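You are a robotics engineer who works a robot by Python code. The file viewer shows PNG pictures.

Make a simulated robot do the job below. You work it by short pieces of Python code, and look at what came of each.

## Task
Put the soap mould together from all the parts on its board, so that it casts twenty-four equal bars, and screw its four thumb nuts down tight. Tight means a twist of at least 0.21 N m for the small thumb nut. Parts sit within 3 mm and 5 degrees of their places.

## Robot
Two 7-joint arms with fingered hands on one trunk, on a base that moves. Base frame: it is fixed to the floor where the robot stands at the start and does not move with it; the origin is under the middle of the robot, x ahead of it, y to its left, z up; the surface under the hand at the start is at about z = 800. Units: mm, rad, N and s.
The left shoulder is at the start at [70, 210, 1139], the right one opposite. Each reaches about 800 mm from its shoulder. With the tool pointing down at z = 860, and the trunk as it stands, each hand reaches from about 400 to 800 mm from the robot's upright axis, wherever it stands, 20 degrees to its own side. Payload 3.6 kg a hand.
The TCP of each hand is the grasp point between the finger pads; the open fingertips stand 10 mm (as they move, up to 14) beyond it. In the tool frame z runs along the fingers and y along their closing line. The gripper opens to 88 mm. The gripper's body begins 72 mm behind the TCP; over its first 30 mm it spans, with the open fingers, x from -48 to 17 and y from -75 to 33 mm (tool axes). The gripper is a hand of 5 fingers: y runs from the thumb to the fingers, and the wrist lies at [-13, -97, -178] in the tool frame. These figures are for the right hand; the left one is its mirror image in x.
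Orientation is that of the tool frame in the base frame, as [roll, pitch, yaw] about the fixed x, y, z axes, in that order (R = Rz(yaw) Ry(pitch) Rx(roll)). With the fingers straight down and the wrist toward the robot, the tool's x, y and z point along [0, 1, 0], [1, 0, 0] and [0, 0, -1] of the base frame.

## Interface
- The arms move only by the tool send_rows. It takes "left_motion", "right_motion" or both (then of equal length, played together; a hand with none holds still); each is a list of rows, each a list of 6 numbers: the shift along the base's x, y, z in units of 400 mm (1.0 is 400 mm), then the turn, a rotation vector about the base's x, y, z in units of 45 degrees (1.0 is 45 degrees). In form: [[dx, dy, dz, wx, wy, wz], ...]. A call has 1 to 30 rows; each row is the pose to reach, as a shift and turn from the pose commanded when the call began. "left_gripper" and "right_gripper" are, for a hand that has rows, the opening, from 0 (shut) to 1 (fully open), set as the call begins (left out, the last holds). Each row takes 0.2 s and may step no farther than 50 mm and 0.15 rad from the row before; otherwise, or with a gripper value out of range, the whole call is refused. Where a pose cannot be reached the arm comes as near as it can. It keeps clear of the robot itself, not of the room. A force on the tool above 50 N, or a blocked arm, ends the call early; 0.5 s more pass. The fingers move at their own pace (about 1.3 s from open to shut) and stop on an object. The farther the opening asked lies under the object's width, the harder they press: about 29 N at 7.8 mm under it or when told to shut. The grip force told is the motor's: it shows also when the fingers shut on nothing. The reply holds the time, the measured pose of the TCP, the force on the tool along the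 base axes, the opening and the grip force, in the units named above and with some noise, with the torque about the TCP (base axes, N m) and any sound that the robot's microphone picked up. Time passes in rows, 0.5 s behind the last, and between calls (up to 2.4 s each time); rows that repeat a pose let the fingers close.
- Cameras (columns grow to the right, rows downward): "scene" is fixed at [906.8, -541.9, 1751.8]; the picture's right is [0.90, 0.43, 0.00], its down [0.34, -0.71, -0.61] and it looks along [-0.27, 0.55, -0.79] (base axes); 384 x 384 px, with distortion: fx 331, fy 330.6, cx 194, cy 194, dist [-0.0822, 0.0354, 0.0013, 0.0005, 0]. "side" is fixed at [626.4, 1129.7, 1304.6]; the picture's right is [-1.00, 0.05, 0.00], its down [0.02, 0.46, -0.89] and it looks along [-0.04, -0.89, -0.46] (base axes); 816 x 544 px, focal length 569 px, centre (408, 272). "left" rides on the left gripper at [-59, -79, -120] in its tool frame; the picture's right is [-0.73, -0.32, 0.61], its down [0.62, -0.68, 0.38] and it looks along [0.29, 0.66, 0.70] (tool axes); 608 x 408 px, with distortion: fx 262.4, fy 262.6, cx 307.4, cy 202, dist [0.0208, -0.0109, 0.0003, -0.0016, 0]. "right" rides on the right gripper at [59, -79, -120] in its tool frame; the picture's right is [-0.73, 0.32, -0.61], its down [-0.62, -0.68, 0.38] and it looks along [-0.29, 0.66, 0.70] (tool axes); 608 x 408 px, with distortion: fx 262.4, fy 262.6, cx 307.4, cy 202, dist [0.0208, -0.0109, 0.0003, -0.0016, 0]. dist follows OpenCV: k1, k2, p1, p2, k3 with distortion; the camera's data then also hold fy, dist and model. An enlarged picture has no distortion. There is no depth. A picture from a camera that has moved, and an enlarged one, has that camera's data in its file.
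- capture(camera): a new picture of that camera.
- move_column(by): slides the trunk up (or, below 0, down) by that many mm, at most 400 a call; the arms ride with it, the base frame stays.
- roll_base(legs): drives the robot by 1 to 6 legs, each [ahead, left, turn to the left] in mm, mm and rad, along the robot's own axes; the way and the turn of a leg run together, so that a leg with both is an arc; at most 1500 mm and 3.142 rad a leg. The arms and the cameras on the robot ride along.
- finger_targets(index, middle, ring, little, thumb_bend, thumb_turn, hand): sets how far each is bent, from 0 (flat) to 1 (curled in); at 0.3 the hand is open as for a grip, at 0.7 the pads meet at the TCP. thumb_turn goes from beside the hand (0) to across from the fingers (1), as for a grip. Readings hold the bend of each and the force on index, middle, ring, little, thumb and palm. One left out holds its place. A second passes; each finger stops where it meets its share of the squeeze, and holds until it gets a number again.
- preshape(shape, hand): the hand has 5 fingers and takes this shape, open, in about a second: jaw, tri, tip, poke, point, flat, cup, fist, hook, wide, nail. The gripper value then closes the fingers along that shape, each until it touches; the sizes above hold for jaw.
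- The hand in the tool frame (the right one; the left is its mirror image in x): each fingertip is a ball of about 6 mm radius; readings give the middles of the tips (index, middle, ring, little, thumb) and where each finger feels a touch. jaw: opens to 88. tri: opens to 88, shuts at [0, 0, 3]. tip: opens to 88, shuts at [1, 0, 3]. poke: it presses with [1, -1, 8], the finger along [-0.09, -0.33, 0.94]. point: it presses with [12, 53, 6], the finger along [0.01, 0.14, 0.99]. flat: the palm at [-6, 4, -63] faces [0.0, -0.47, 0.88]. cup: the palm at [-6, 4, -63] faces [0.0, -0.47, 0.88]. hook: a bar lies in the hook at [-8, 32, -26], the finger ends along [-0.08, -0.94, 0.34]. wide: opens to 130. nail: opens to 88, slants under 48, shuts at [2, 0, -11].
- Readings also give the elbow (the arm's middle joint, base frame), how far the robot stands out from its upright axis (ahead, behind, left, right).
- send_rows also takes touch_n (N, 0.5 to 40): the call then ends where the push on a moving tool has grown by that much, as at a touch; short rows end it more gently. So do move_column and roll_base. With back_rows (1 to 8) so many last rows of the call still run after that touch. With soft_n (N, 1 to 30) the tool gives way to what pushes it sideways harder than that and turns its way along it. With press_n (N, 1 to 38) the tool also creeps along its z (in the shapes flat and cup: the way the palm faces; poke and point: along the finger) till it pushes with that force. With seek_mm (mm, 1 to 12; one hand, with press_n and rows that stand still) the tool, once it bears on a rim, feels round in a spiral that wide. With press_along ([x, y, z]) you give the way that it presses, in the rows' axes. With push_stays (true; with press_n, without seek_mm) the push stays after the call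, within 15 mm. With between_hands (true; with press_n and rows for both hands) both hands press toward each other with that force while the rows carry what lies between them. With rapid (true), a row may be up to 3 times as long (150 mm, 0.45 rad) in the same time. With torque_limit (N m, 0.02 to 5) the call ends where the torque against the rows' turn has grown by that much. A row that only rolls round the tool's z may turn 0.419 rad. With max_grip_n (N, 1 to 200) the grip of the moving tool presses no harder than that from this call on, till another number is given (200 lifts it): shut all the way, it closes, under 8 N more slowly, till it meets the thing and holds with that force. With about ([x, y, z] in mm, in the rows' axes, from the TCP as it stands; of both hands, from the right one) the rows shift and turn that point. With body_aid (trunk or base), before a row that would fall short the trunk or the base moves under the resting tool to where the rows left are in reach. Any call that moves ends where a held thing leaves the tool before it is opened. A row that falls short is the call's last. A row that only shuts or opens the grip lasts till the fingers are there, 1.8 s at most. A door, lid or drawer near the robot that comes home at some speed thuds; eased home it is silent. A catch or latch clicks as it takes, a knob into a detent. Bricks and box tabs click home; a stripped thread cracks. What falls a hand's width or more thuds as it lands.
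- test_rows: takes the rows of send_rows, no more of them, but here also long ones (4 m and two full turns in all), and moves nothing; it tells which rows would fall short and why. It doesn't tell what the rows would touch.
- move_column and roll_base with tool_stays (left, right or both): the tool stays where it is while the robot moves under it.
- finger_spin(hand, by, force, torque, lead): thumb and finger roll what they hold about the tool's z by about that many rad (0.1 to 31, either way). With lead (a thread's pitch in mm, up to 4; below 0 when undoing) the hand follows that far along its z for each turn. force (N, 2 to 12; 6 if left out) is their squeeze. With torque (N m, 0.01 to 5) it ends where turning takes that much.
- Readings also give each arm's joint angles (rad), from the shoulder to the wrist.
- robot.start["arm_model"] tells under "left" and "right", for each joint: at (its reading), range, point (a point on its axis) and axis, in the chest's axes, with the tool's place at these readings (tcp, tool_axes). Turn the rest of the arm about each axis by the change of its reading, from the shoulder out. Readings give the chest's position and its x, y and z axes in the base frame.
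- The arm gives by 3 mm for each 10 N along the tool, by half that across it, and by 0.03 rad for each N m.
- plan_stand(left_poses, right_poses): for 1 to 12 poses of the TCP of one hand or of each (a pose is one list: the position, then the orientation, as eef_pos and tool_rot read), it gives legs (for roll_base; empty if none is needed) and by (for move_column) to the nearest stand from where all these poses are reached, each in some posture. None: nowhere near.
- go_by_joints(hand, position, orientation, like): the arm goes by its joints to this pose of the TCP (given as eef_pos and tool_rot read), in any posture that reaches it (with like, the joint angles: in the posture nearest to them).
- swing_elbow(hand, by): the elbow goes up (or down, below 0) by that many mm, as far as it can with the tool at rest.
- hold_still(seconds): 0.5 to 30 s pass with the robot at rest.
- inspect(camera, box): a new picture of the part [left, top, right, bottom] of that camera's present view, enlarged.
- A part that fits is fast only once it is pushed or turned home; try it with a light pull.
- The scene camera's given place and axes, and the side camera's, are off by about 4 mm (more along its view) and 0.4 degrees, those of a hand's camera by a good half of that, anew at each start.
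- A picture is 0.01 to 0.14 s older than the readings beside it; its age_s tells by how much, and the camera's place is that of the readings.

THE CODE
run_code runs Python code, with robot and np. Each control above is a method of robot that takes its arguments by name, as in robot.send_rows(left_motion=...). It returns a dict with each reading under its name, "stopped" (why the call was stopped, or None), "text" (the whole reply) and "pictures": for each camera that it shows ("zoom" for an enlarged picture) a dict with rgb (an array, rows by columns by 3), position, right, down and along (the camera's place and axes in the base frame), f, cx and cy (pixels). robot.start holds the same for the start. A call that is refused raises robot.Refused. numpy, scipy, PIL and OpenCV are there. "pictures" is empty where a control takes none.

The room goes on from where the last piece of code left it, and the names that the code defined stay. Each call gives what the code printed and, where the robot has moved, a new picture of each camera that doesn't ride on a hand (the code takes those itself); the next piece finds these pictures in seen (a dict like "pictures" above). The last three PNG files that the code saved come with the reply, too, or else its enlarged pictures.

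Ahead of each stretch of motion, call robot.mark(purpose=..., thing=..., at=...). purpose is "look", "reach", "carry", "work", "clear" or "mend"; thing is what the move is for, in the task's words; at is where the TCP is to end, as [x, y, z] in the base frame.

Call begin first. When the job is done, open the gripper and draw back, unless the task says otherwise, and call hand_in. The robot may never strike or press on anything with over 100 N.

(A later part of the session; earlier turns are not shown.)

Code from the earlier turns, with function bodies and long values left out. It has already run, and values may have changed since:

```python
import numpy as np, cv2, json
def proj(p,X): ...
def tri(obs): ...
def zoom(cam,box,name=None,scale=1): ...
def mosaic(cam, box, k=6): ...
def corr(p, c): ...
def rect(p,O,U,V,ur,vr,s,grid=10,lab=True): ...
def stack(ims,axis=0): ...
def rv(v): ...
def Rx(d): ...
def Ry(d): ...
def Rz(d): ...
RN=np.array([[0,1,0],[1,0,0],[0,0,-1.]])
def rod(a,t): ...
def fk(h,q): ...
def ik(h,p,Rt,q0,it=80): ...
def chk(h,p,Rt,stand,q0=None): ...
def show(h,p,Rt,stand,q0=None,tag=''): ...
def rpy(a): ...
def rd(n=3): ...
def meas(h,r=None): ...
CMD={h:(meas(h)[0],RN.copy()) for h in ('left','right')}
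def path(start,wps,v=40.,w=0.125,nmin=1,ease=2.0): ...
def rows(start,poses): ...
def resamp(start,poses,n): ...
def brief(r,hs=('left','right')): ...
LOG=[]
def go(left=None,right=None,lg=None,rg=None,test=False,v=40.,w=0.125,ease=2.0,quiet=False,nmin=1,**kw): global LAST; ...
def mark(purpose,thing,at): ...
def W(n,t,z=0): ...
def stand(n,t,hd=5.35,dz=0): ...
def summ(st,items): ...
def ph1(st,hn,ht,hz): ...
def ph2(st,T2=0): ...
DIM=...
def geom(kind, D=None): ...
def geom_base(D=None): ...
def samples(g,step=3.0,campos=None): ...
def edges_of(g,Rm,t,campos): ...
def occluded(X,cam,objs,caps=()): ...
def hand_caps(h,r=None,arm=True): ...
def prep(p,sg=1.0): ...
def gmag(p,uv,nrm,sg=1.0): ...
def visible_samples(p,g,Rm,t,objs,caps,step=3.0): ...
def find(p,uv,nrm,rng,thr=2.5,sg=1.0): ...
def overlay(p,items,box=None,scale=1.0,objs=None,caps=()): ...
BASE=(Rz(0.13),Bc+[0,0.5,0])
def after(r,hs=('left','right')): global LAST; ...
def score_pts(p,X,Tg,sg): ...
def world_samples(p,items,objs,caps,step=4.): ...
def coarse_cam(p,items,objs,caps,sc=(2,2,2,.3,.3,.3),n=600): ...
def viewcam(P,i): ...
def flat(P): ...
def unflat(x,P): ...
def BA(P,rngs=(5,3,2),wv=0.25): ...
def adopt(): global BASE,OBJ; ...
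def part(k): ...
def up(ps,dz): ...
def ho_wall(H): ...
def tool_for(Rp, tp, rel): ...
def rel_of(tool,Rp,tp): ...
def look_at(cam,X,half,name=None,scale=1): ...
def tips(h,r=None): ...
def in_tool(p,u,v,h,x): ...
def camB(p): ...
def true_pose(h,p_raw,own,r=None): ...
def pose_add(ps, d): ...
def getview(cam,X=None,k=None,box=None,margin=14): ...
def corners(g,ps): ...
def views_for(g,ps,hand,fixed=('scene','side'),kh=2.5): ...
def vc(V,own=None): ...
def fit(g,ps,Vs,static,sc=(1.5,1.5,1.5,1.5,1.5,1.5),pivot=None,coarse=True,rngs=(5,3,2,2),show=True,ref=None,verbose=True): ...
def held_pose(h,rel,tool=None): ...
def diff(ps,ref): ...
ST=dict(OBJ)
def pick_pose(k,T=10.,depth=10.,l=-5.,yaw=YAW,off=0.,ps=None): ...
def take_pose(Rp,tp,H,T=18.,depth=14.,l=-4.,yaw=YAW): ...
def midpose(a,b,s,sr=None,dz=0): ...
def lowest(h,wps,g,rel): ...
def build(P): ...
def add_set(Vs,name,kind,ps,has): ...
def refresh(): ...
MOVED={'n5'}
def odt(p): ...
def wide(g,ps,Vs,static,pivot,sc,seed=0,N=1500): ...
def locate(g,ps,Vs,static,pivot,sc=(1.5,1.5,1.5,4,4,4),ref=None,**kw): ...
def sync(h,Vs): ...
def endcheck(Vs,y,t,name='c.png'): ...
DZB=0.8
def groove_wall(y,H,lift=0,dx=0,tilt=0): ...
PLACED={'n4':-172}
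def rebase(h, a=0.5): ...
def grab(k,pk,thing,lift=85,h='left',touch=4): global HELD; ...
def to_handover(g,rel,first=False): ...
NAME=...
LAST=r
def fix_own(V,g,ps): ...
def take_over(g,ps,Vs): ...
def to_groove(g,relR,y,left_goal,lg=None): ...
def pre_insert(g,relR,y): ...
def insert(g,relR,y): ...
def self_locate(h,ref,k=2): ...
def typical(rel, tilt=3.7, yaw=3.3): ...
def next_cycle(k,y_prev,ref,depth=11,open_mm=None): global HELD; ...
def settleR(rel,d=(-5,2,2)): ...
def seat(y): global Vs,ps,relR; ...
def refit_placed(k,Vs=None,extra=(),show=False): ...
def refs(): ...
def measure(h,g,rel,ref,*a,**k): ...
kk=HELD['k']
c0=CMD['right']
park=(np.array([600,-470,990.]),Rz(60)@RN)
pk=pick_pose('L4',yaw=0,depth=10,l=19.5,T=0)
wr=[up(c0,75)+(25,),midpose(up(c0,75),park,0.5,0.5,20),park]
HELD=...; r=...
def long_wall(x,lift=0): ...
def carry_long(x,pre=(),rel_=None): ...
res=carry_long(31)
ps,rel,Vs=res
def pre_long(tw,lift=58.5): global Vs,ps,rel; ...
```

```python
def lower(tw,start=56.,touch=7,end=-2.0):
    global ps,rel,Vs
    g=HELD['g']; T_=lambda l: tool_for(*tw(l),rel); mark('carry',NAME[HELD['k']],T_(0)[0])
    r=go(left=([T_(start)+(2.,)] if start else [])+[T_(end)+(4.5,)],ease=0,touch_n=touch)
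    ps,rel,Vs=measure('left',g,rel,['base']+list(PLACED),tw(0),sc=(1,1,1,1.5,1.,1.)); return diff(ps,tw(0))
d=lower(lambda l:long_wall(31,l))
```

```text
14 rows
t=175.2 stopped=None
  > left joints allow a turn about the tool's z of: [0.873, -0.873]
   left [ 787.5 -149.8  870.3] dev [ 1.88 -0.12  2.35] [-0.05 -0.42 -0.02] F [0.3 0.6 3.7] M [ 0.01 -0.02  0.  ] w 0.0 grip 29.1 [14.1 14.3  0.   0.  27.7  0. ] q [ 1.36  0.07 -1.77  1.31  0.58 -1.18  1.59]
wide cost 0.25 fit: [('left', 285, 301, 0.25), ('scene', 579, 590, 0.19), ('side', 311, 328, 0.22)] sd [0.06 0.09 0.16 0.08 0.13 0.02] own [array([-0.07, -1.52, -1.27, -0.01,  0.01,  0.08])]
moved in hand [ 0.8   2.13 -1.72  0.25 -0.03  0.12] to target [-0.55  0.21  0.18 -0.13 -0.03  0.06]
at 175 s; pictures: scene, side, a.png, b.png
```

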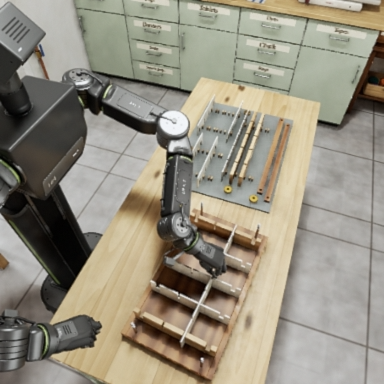

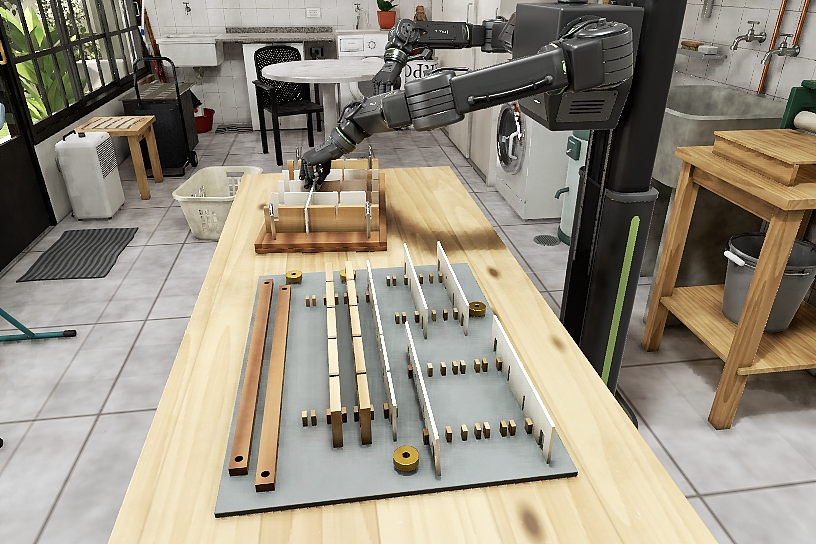

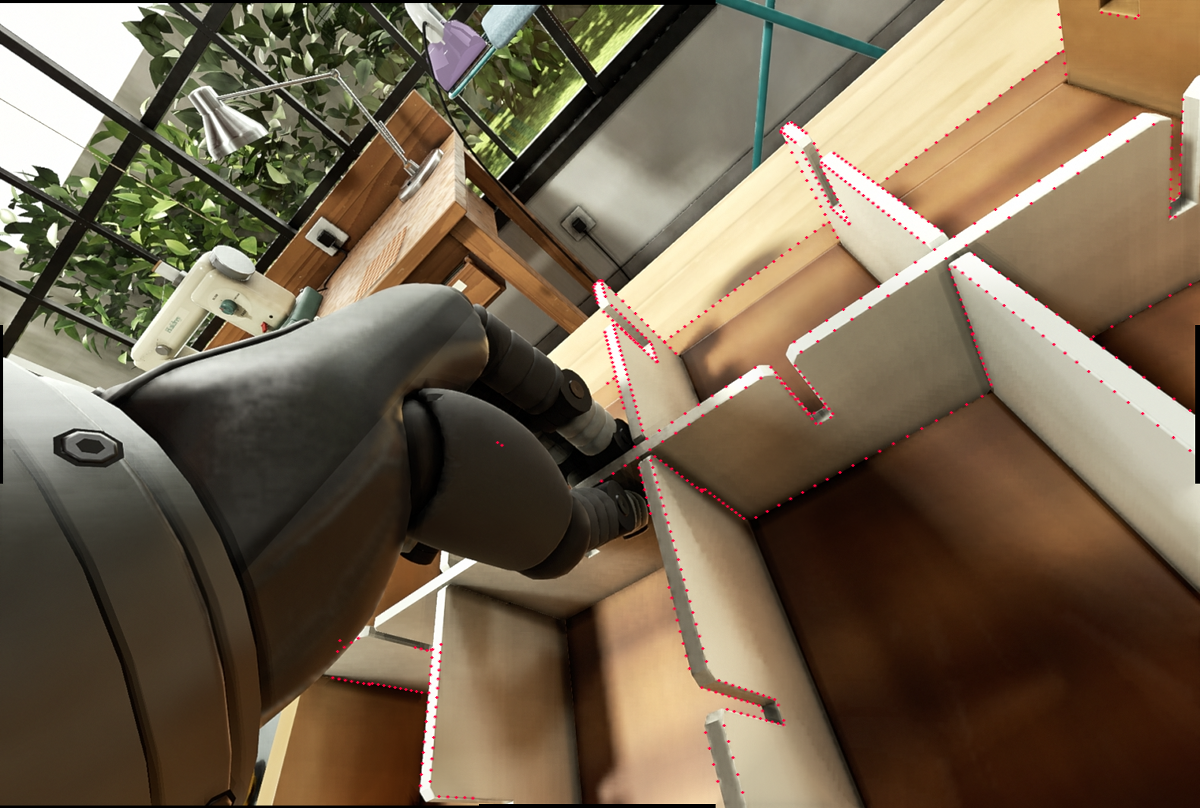

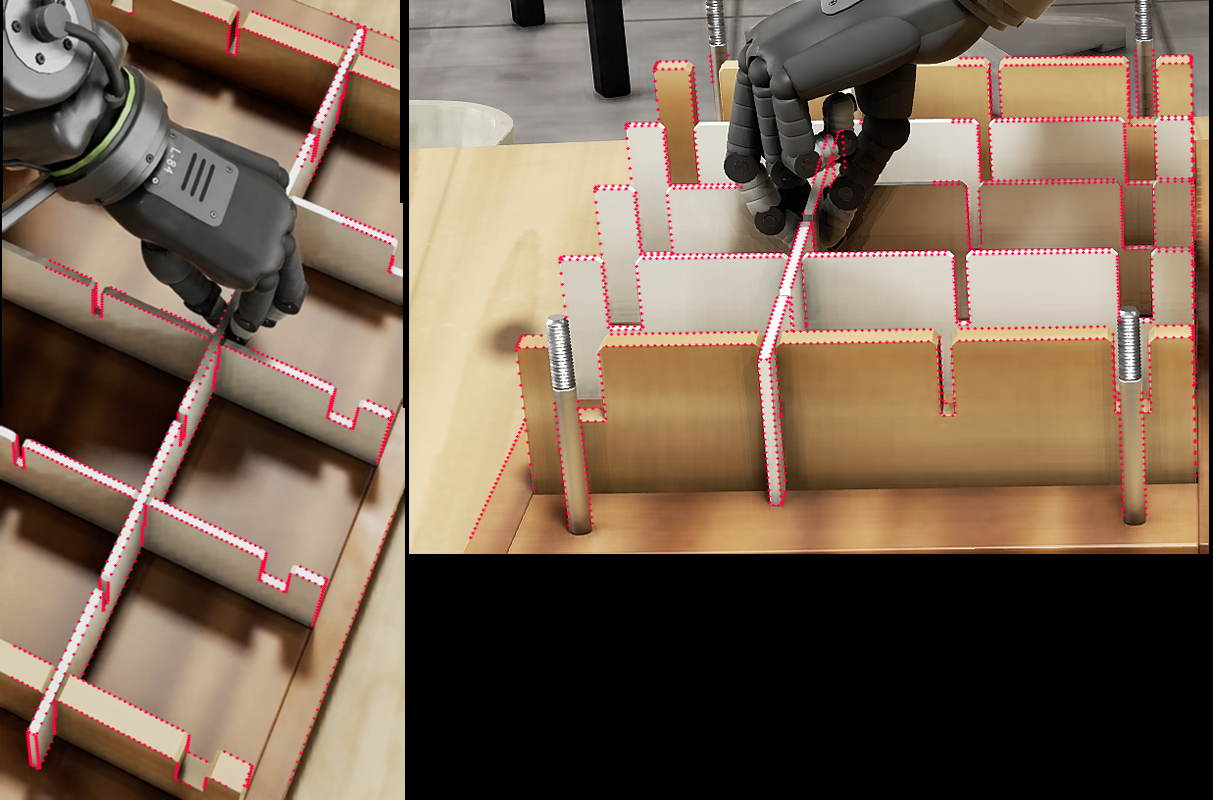

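```python
DONE={}
def release_to(k2,pk,open_mm,open2=None):
    kk=HELD['k']; ST[kk]=(HELD['g'],)+ps; MOVED.add(kk); DONE[kk]=1
    c0=CMD['left']; mark('clear',NAME[kk],up(c0,60)[0]); go(left=[c0],lg=open_mm/88,quiet=True)
    a=up(c0,65); hv=up(pk,32); b=up(pk,80)
    wl=[up(c0,22)+(18,),a,midpose(a,b,0.5,0.5,12),b,hv+(25,)]
    r=go(left=wl,test=True)
    if 'every row' not in r['text']: return False
    mark('reach',NAME.get(k2,k2),pk[0]); r=go(left=wl,lg=open2 and open2/88); return not r['stopped']
def take_long(k,pk,ref,x,tilt=5,yaw=-2):
    global HELD,rel
    self_locate('left',ref)
    mark('reach',NAME[k],pk[0]); r=go(left=[pk+(10,)],touch_n=4,ease=1.0,quiet=True)
    if r['stopped']: brief(r,['left']); return None
    r=go(left=[CMD['left']],lg=0); print(np.array(r['left_fingertips'])[[0,1,4]])
    if r['left_finger forces'][4]<10: return None
    gk,Rp,tp=ST.pop(k); rel=typical(rel_of(CMD['left'],Rp,tp),tilt,yaw); HELD=dict(k=k,g=gk,rel=rel)
    return carry_long(x,pre=[up(pk,20)+(14,),up(pk,90)])
pk=pick_pose('L3',yaw=0,depth=9,l=20.5,T=0,off=1.0)
if release_to('L3',pk,20.5):
    res=take_long('L3',pk,['L1','L2','L3','b1','b2'],97,tilt=3,yaw=-1)
```

```text
22 rows; every row is in reach
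left fingertips at the last pose, as now bent (base frame): [[721.0, 446.0, 878.0], [720.0, 460.0, 878.0], [697.0, 472.0, 929.0], [695.0, 481.0, 934.0], [688.0, 450.0, 879.0]]
22 rows
t=183.3 stopped=None
  > left joints allow a turn about the tool's z of: [0.524, 0.0]
   left [706.4 451.7 880.4] dev [ 2.11  1.45 -5.15] [-0.37  0.28  0.22] F [-0.4 -0.1 -0.1] M [-0.03 -0.01 -0.01] w 21.8 grip 0.1 [0.  0.  0.  0.1 0.  0. ] q [ 1.33  1.19 -1.66  1.07  1.77 -0.62 -0.2 ]
own left [ 0.56 -0.27 -0.01  0.05  0.03  0.05] cmd shift [ 2.26  0.76 -5.38]
2 rows
t=186.4 stopped=None
  > left joints allow a turn about the tool's z of: [0.524, 0.0]
   left [702.7 450.9 854.2] dev [-1.59  0.65  0.65] [ 0.35 -0.06 -0.07] F [0.4 0.3 0.6] M [-0.03 -0.02 -0.05] w 4.6 grip 29.3 [14.3 14.3  0.   0.1 28.6  0.1] q [ 1.26  1.16 -1.66  1.04  1.79 -0.55 -0.22]
[[-6.8  9.6  3.3]
 [ 6.7  9.2  3.1]
 [ 0.  -8.4  2.2]]
lowest [810. 823. 851. 884. 904. 914. 924. 932. 935. 936. 936. 936. 936. 937.
 937. 937. 937. 938. 938. 931. 914. 898. 893.]
23 rows; every row is in reach
left fingertips at the last pose, as now bent (base frame): [[861.0, -152.0, 938.0], [861.0, -138.0, 938.0], [843.0, -125.0, 991.0], [841.0, -116.0, 995.0], [843.0, -145.0, 938.0]]
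23 rows
t=192.2 stopped=None
  > left joints allow a turn about the tool's z of: [1.047, -0.524]
   left [ 853.6 -145.8  940.3] dev [-0.51  0.21  0.73] [0.08 0.1  0.23] F [-0.2  0.6 -1.9] M [0.05 0.   0.02] w 3.8 grip 28.6 [13.5 14.2  0.   0.1 27.6  0. ] q [ 1.48 -0.03 -1.66  0.94  0.92 -1.06  1.11]
[538.4, 71.0, 1154.9] [184.9, -137.3, 1184.3]
wide cost 0.26 fit: [('left', 452, 493, 0.3), ('scene', 688, 708, 0.53), ('side', 594, 630, 0.25)] sd [0.06 0.12 0.15 0.06 0.1  0.02] own [array([ 0.61, -0.41, -1.53, -0.03,  0.06,  0.03])]
moved in hand [-0.49 -1.35 -2.04 -0.71 -3.96  2.29] to target [-1.51  0.12 68.76 -0.54 -4.03  2.48]
at 192 s; pictures: scene, side, c.png, a.png, b.png
```

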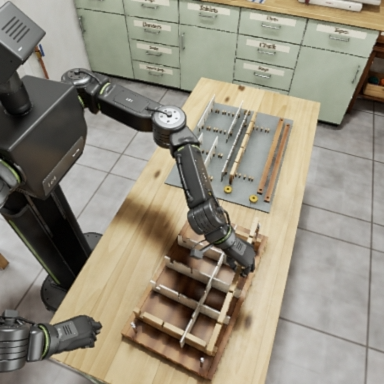

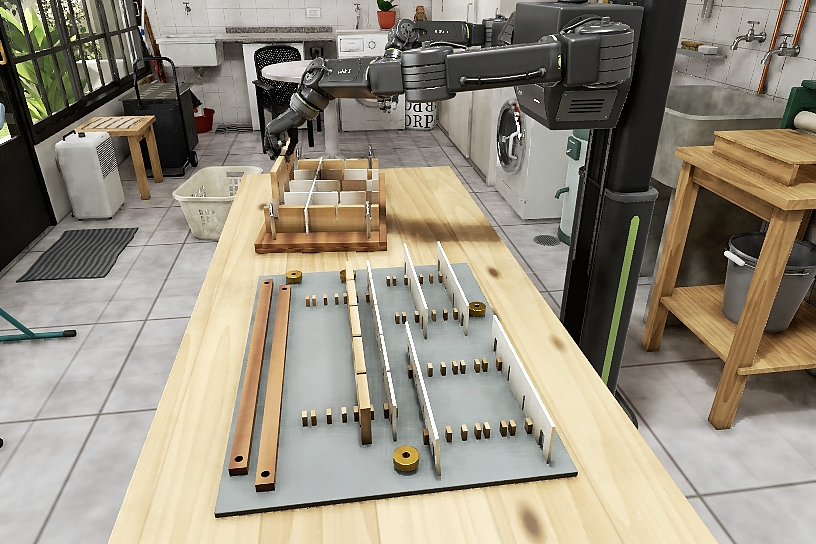

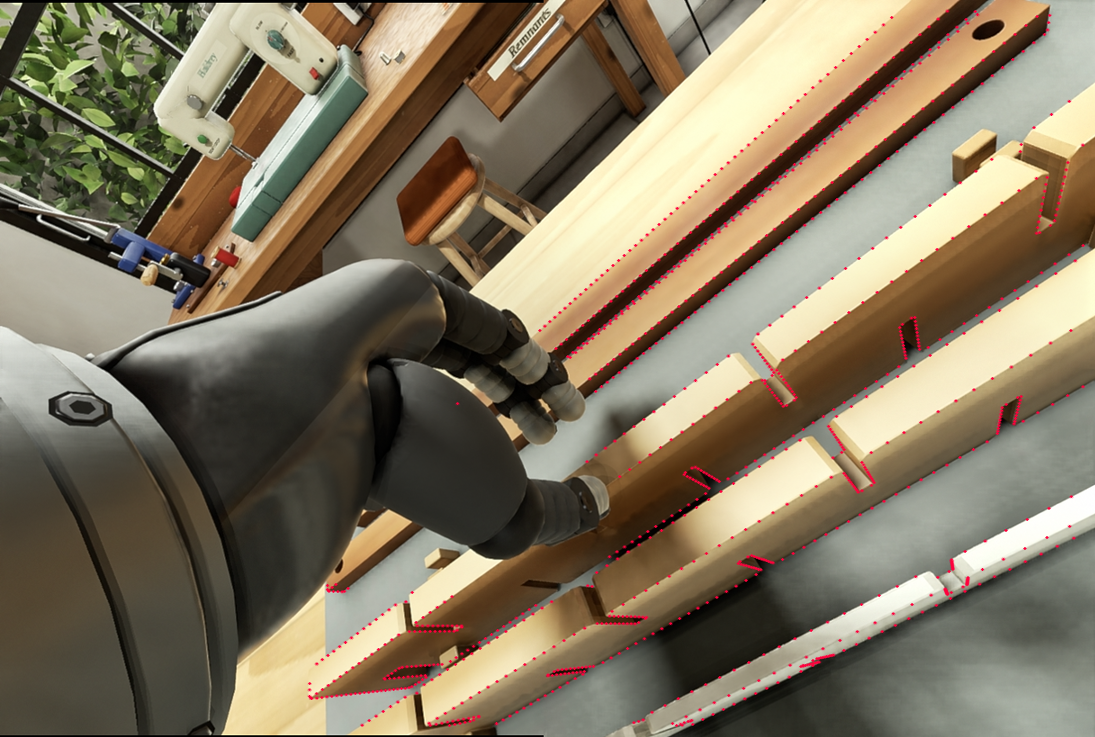

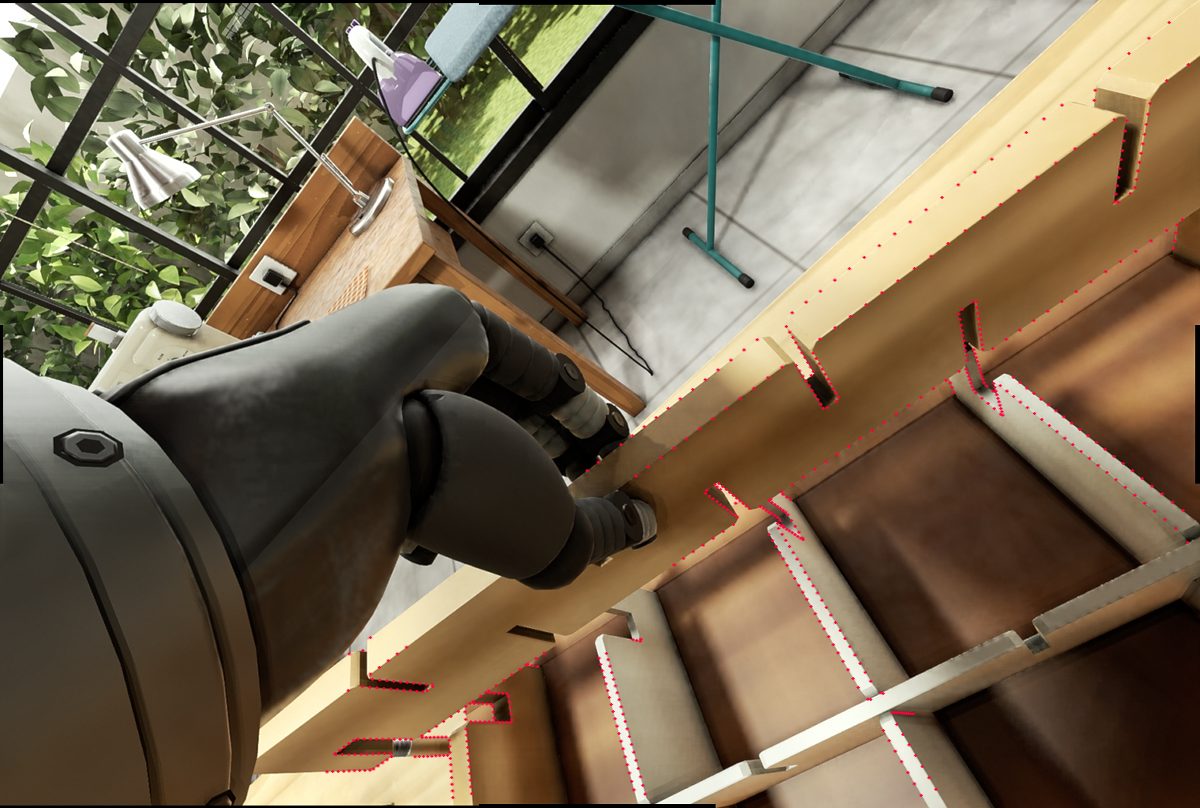

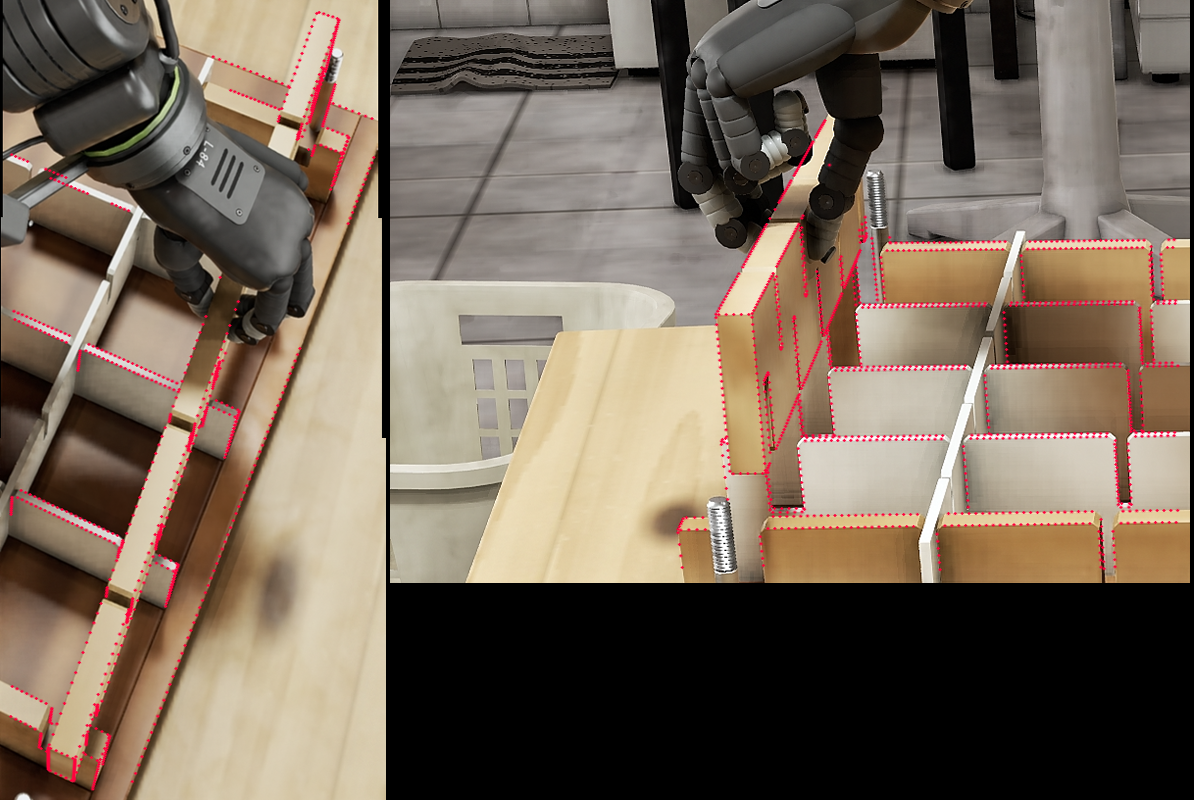

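```python
ps,rel,Vs=res
V2=[v for v in Vs if v['cam'] in('scene','side')]
for k in PLACED: refit_placed(k,Vs=V2,extra=[(HELD['g'],)+ps])
def lower(tw,start=56.,touch=7,end=-2.0):
    global ps,rel,Vs
    g=HELD['g']; T_=lambda l: tool_for(*tw(l),rel); mark('carry',NAME[HELD['k']],T_(0)[0])
    r=go(left=([T_(start)+(2.,)] if start else [])+[T_(end)+(4.5,)],ease=0,touch_n=touch); keep=CMD['left']
    ps,rel,Vs=measure('left',g,rel,['base']+list(PLACED),tw(0),sc=(1,1,1,1.5,1.,1.))
    if not r['stopped']: CMD['left']=keep
    return diff(ps,tw(0))
def ok_pre(d,L): return abs(d[0])<1.6 and abs(d[1])+abs(np.radians(d[5]))*L<2.4 and abs(d[3])<1.2 and abs(d[4])<1.0
d=pre_long(lambda l:long_wall(97,l),59.5)
if ok_pre(d,172): d=lower(lambda l:long_wall(97,l))
```

```text
n4 -172 cost 0.29 [ 0.43  0.11 -0.07 -0.06 -0.01  0.13] top offset [array([0.45, 0.18, 0.08]), array([ 0.45, -0.26,  0.05])]
n3 -84 cost 0.17 [ 0.56  0.15 -0.21 -0.04 -0.03  0.02] top offset [array([ 0.59, -0.08,  0.26]), array([ 0.59, -0.13,  0.16])]
n2 0 cost 0.28 [ 0.54  0.21 -0.17 -0.   -0.06 -0.04] top offset [array([ 0.61, -0.26,  0.28]), array([ 0.61, -0.15,  0.07])]
f4 84 cost 0.38 [ 0.49  0.46 -0.17 -0.4   0.02 -0.05] top offset [array([ 0.47, -0.09,  0.14]), array([0.47, 0.09, 0.2 ])]
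f2 172 cost 0.22 [ 0.11  0.57 -0.22 -0.56 -0.03  0.03] top offset [array([0.15, 0.14, 0.27]), array([0.15, 0.04, 0.16])]
None [-0.9, -0.1, -1.6]
wide cost 0.28 fit: [('left', 466, 497, 0.3), ('scene', 663, 680, 0.39), ('side', 552, 585, 0.2)] sd [0.06 0.12 0.14 0.06 0.1  0.02] own [array([ 0.46, -0.72, -0.42,  0.05,  0.03, -0.04])]
moved in hand [-2.06  0.01 -0.5   0.09 -0.45  0.07] to target [-0.79  0.71  0.08 -0.15 -0.64  0.1 ]
15 rows
t=195.1 stopped=stopped in row 5 (left hand): the force on the tool changed by as much as was asked; the commanded pose now lies on the row's line, as far along as the tool got
  > left joints allow a turn about the tool's z of: [1.047, -0.698]
  > stopped in row 5 (left hand): the force on the tool changed by as much as was asked; the commanded pose now lies on the row's line, as far along as the tool got
   left [ 855.  -142.   925.2] dev [ 1.46  2.02 56.09] [-0.15  0.02 -0.12] F [ 0.1 -1.4 -0.1] M [-0.01  0.02 -0.06] w 3.8 grip 29.1 [13.  16.3  0.1  0.  29.3  0. ] q [ 1.43  0.02 -1.62  0.95  0.94 -0.96  1.06]
wide cost 0.89 fit: [('left', 96, 493, 0.71), ('scene', 251, 673, 1.03), ('side', 124, 559, 1.47)] sd [0.15 0.19 0.38 0.19 0.29 0.04] own [array([ 1.3 ,  0.03, -0.17, -0.06,  0.08, -0.09])]
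moved in hand [ 2.74 -0.59 -0.05  1.68 -0.66  0.48] to target [ 3.66 -1.29 53.32  1.77 -0.42  0.41]
at 195 s; pictures: scene, side, a.png, b.png
```

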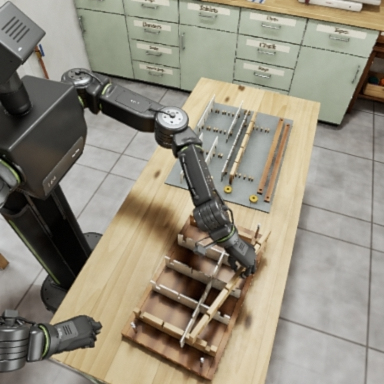

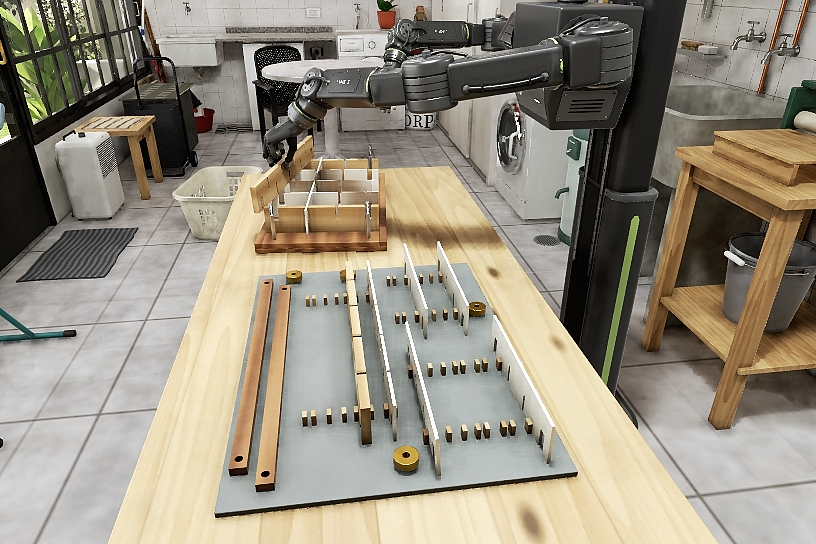

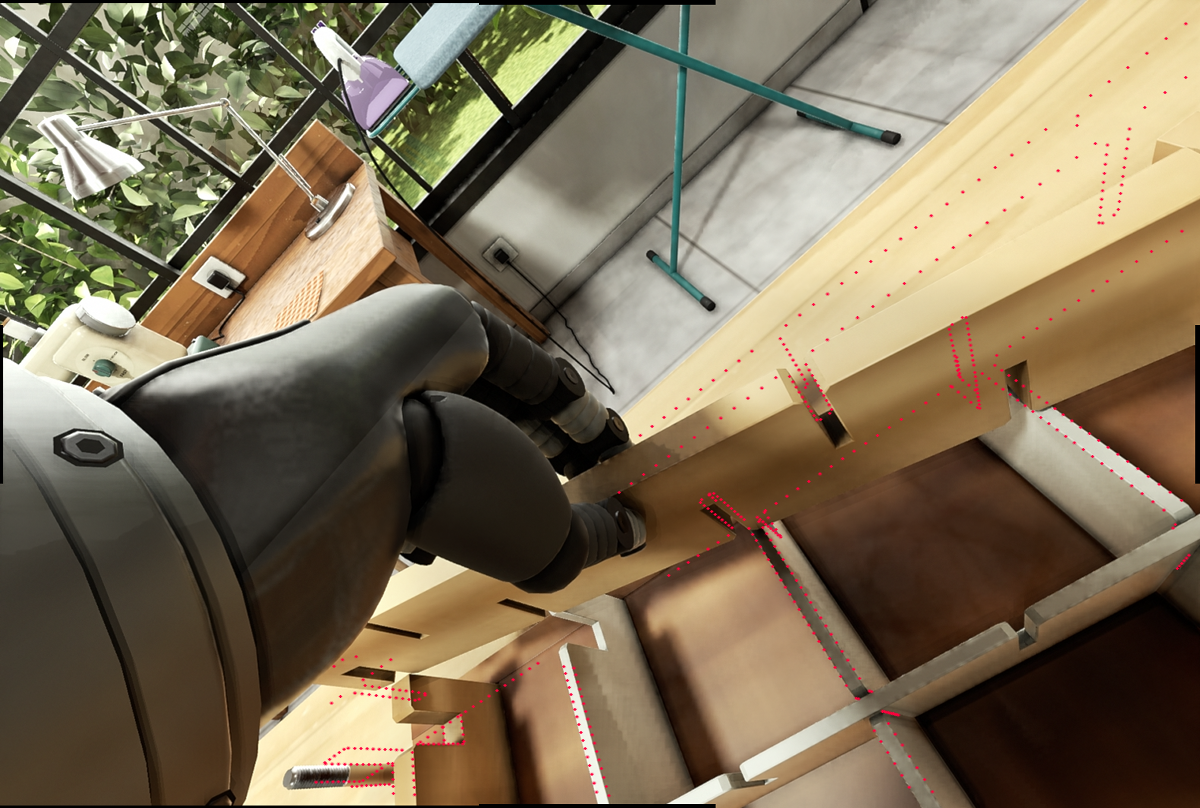

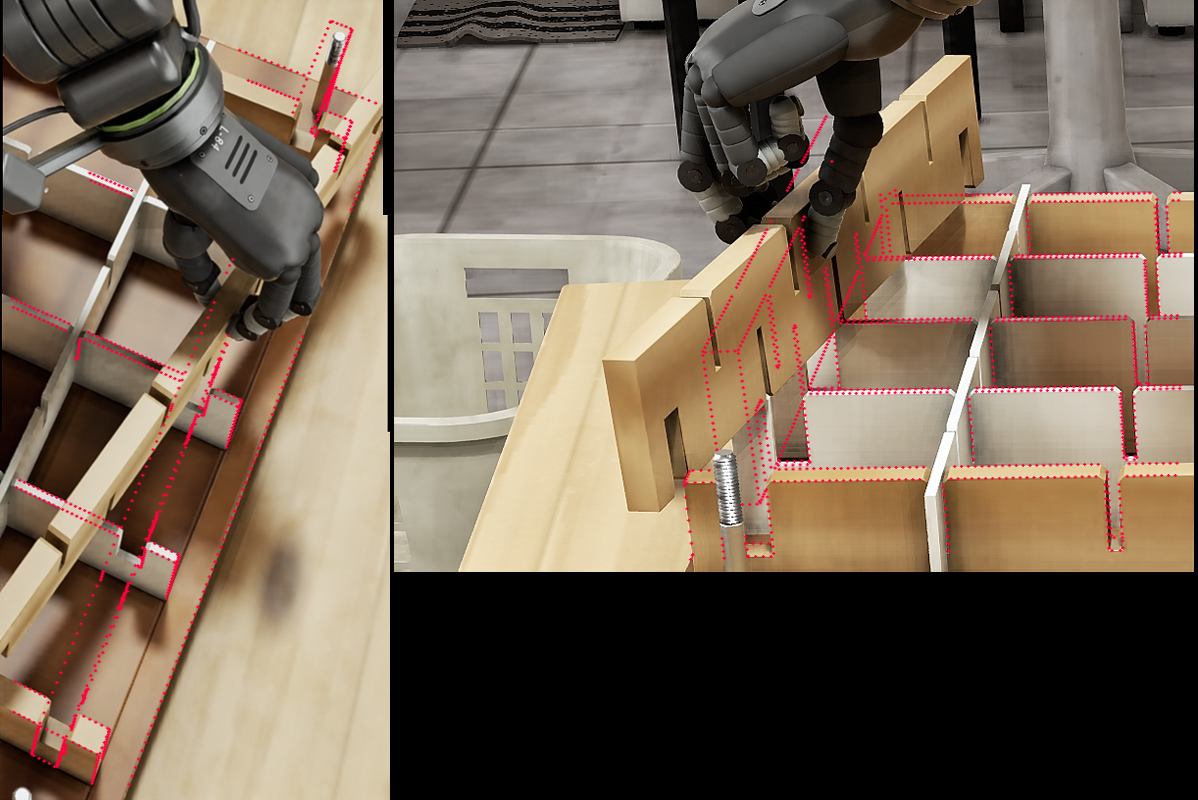

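```python
for r in LOG[-5:]:
    print(r['time_s'],np.array(r['left_fingertips'])[[0,1,4]].ravel(),np.array(r['left_finger forces']),r['left_bend'],r['left_wrist_torque'])
print(LAST['text'][:1500])
g=HELD['g']; w=long_wall(97,55); piv=meas('left')[0]; Rr=Rz(-12); ps0=(Rr@w[0],piv+Rr@(w[1]-piv))
Vs=views_for(g,ps0,'left')
ps=locate(g,ps0,Vs,ST.values(),piv,sc=(2,2,2,4,2,4),ref=[ST[k] for k in ['base']+list(PLACED)]); print(diff(ps,long_wall(97)))
sync('left',Vs); rel=rel_of(CMD['left'],*ps); print(rel)
```

```text
184.9 [ -7.4  16.1   3.3   6.6  15.7   3.2   0.  -17.8   1.9] [0.1 0.  0.1 0.  0.4 0. ] [0.61, 0.61, 0.95, 0.96, 0.59, 1.0] [0.02, 0.02, 0.0]
186.4 [-6.8  9.6  3.3  6.7  9.2  3.1  0.  -8.4  2.2] [14.3 14.3  0.   0.1 28.6  0.1] [0.68, 0.68, 0.98, 0.99, 0.67, 1.0] [-0.03, -0.02, -0.05]
192.2 [-6.8  9.6  3.3  6.7  8.1  2.7  0.  -8.4  2.2] [13.5 14.2  0.   0.1 27.6  0. ] [0.68, 0.68, 1.0, 1.0, 0.67, 1.0] [0.05, 0.0, 0.02]
193.6 [-6.8  9.6  3.3  6.7  8.1  2.7  0.  -8.4  2.2] [13.6 14.2  0.   0.  27.7  0. ] [0.68, 0.68, 1.0, 1.0, 0.67, 1.0] [0.08, 0.02, 0.01]
195.1 [-5.8  6.6  2.6  8.4  8.5  2.5  3.9 -9.5  2.2] [13.  16.3  0.1  0.  29.3  0. ] [0.69, 0.67, 1.0, 1.0, 0.66, 1.0] [-0.01, 0.02, -0.06]
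time_s: 195.1
left_eef_pos: [855.0, -142.0, 925.2]
left_tool_rot: [3.1, 0.08, 1.548]
left_force: [0.1, -1.4, -0.1]
left_wrist_torque: [-0.01, 0.02, -0.06]
left_width: 3.8
left_finger_force: 29.1
left_shape: tri
left_bend: [0.69, 0.67, 1.0, 1.0, 0.66, 1.0]
left_finger forces: [13.0, 16.3, 0.1, 0.0, 29.3, 0.0]
left_fingertips: [[-5.8, 6.6, 2.6], [8.4, 8.5, 2.5], [21.0, -3.8, -54.8], [31.8, -4.8, -59.1], [3.9, -9.5, 2.2]]
left_touch: [[-5.0, 3.6, 3.3], [8.2, 5.7, 2.8], -, -, [3.0, -7.5, 2.7]]
left_joint angles: [1.428, 0.016, -1.623, 0.953, 0.937, -0.965, 1.065]
left_elbow: [535.6, 84.2, 1140.1]
right_eef_pos: [602.2, -469.7, 987.2]
right_tool_rot: [-3.14, 0.002, 2.619]
right_force: [0.3, 0.1, 0.3]
right_wrist_torque: [-0.03, 0.0, 0.02]
right_width: 26.8
right_finger_force: 0.0
right_shape: tri
right_bend: [0.57, 0.58, 0.95, 0.96, 0.57, 1.0]
right_finger forces: [0.0, 0.0, 0.0, 0.0, 0.1, 0.0]
right_fingertips: [[8.0, 20.2, 4.0], [-7.3, 18.5, 3.9], [-21.6, -5.9, -47.9], [-29.3, -6.4, -51.4], [0.5, -20.5, 3.0]]
right_joint angles: [2.066, 1.744, -2.061, 2.033, -1.232, 1.1, 2.402]
right_elbow: [285.2, -645.3, 1158.3]
left joints allow a turn about the tool's z of: [1.047, -0.698]
trunk travel left (down, up): [-720.0, 220.0]
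robot x, y, heading: [181.4, -136.7, 0.092]
stands out: [712.0, 267.0, 267.0, 581.0]
chest position: [184.5, -137.4, 1184.3]
chest axes: [[0.9954, 0.0955, -0.0025], [-0.0955, 0.9954, 0.002], [0.0027, -0.0017, 1.0]]
stopped in row 5 (left hand): the force on the
wide cost 0.26 fit: [('left', 336, 358, 0.24), ('scene', 685, 727, 0.4), ('side', 731, 751, 0.39)] sd [0.06 0.12 0.1  0.04 0.11 0.02] own [array([ 1.28, -0.08, -0.38, -0.04,  0.02, -0.04])]
[  4.12   2.87  55.93   1.63   1.28 -11.36]
(array([[ 0.98,  0.17, -0.06],
       [ 0.17, -0.98,  0.07],
       [-0.05, -0.08, -1.  ]]), array([-20.11,  -2.2 ,  -8.95]))
at 195 s; pictures: a.png, b.png
```

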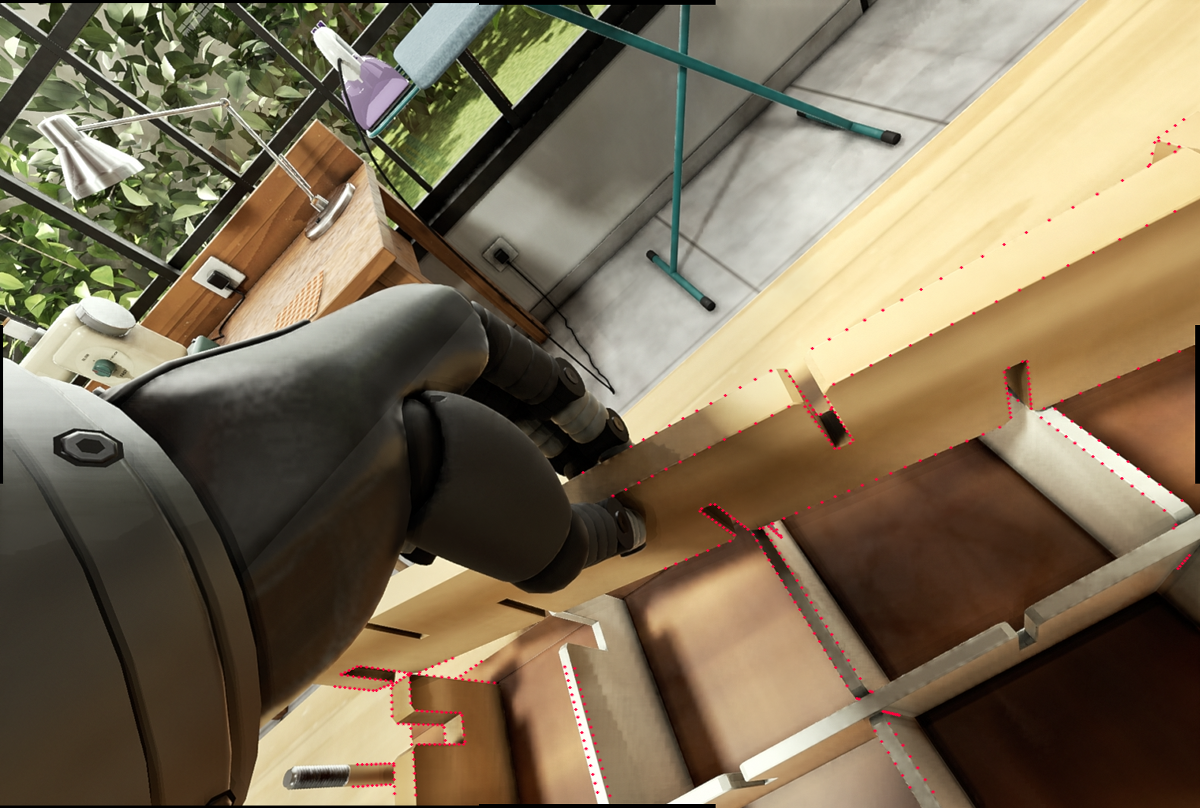

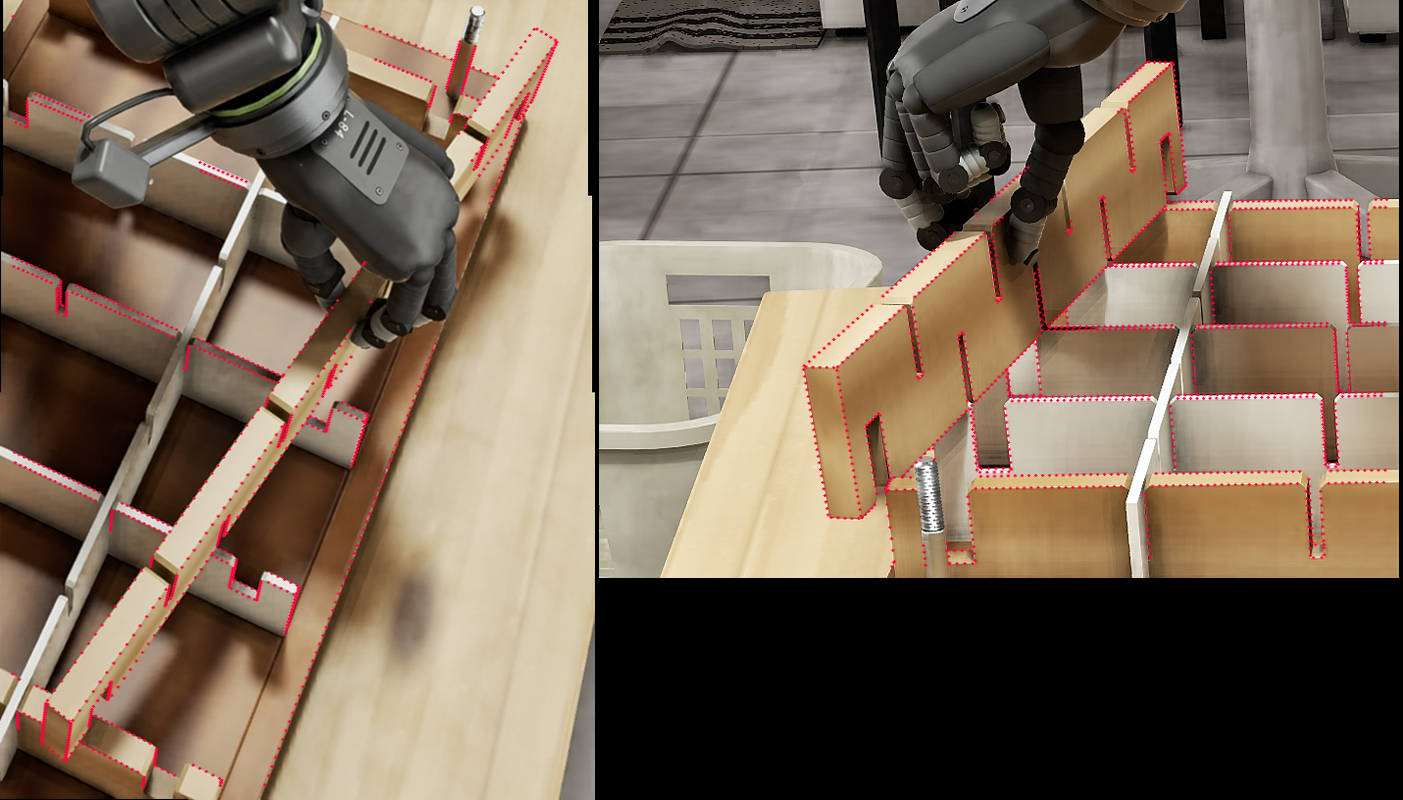

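```python
c0=CMD['left']; w=long_wall(97,66); tg=tool_for(*w,rel)
mark('mend','side wall',tg[0])
r=go(left=[up(c0,11)+(6,),tg],v=8,w=0.05,ease=1.5); print(np.array(r['left_fingertips'])[[0,1,4]].ravel(),r['left_bend'])
ps,rel,Vs=measure('left',g,rel,['base']+list(PLACED),w,sc=(1.5,1.5,1.5,3,2,5))
```

```text
8 rows
t=197.1 stopped=None
  > left joints allow a turn about the tool's z of: [1.222, -0.524]
   left [ 853.4 -147.6  935.5] dev [-0.17 -0.85  0.25] [-0.06 -0.22 -0.15] F [ 0.4 -0.9 -1.6] M [ 0.04 -0.02  0.03] w 2.7 grip 29.1 [15.7 12.3  0.   0.1 28.   0.1] q [ 1.45 -0.04 -1.64  0.95  0.83 -1.11  1.3 ]
[ -8.5   8.8   4.8   7.8   6.1   1.9  -3.2 -11.1   2.4] [0.67, 0.7, 1.0, 1.0, 0.66, 0.99]
wide cost 0.79 fit: [('left', 107, 502, 0.82), ('scene', 140, 679, 0.77), ('side', 128, 279, 1.07)] sd [0.12 0.26 0.37 0.2  0.25 0.04] own [array([ 0.82, -0.4 , -0.15,  0.04,  0.08,  0.02])]
moved in hand [-0.22 -3.17 -0.15  1.1   1.56 10.27] to target [-2.19 -3.02 -0.13  0.91  1.7  10.03]
at 197 s; pictures: scene, side, a.png, b.png
```

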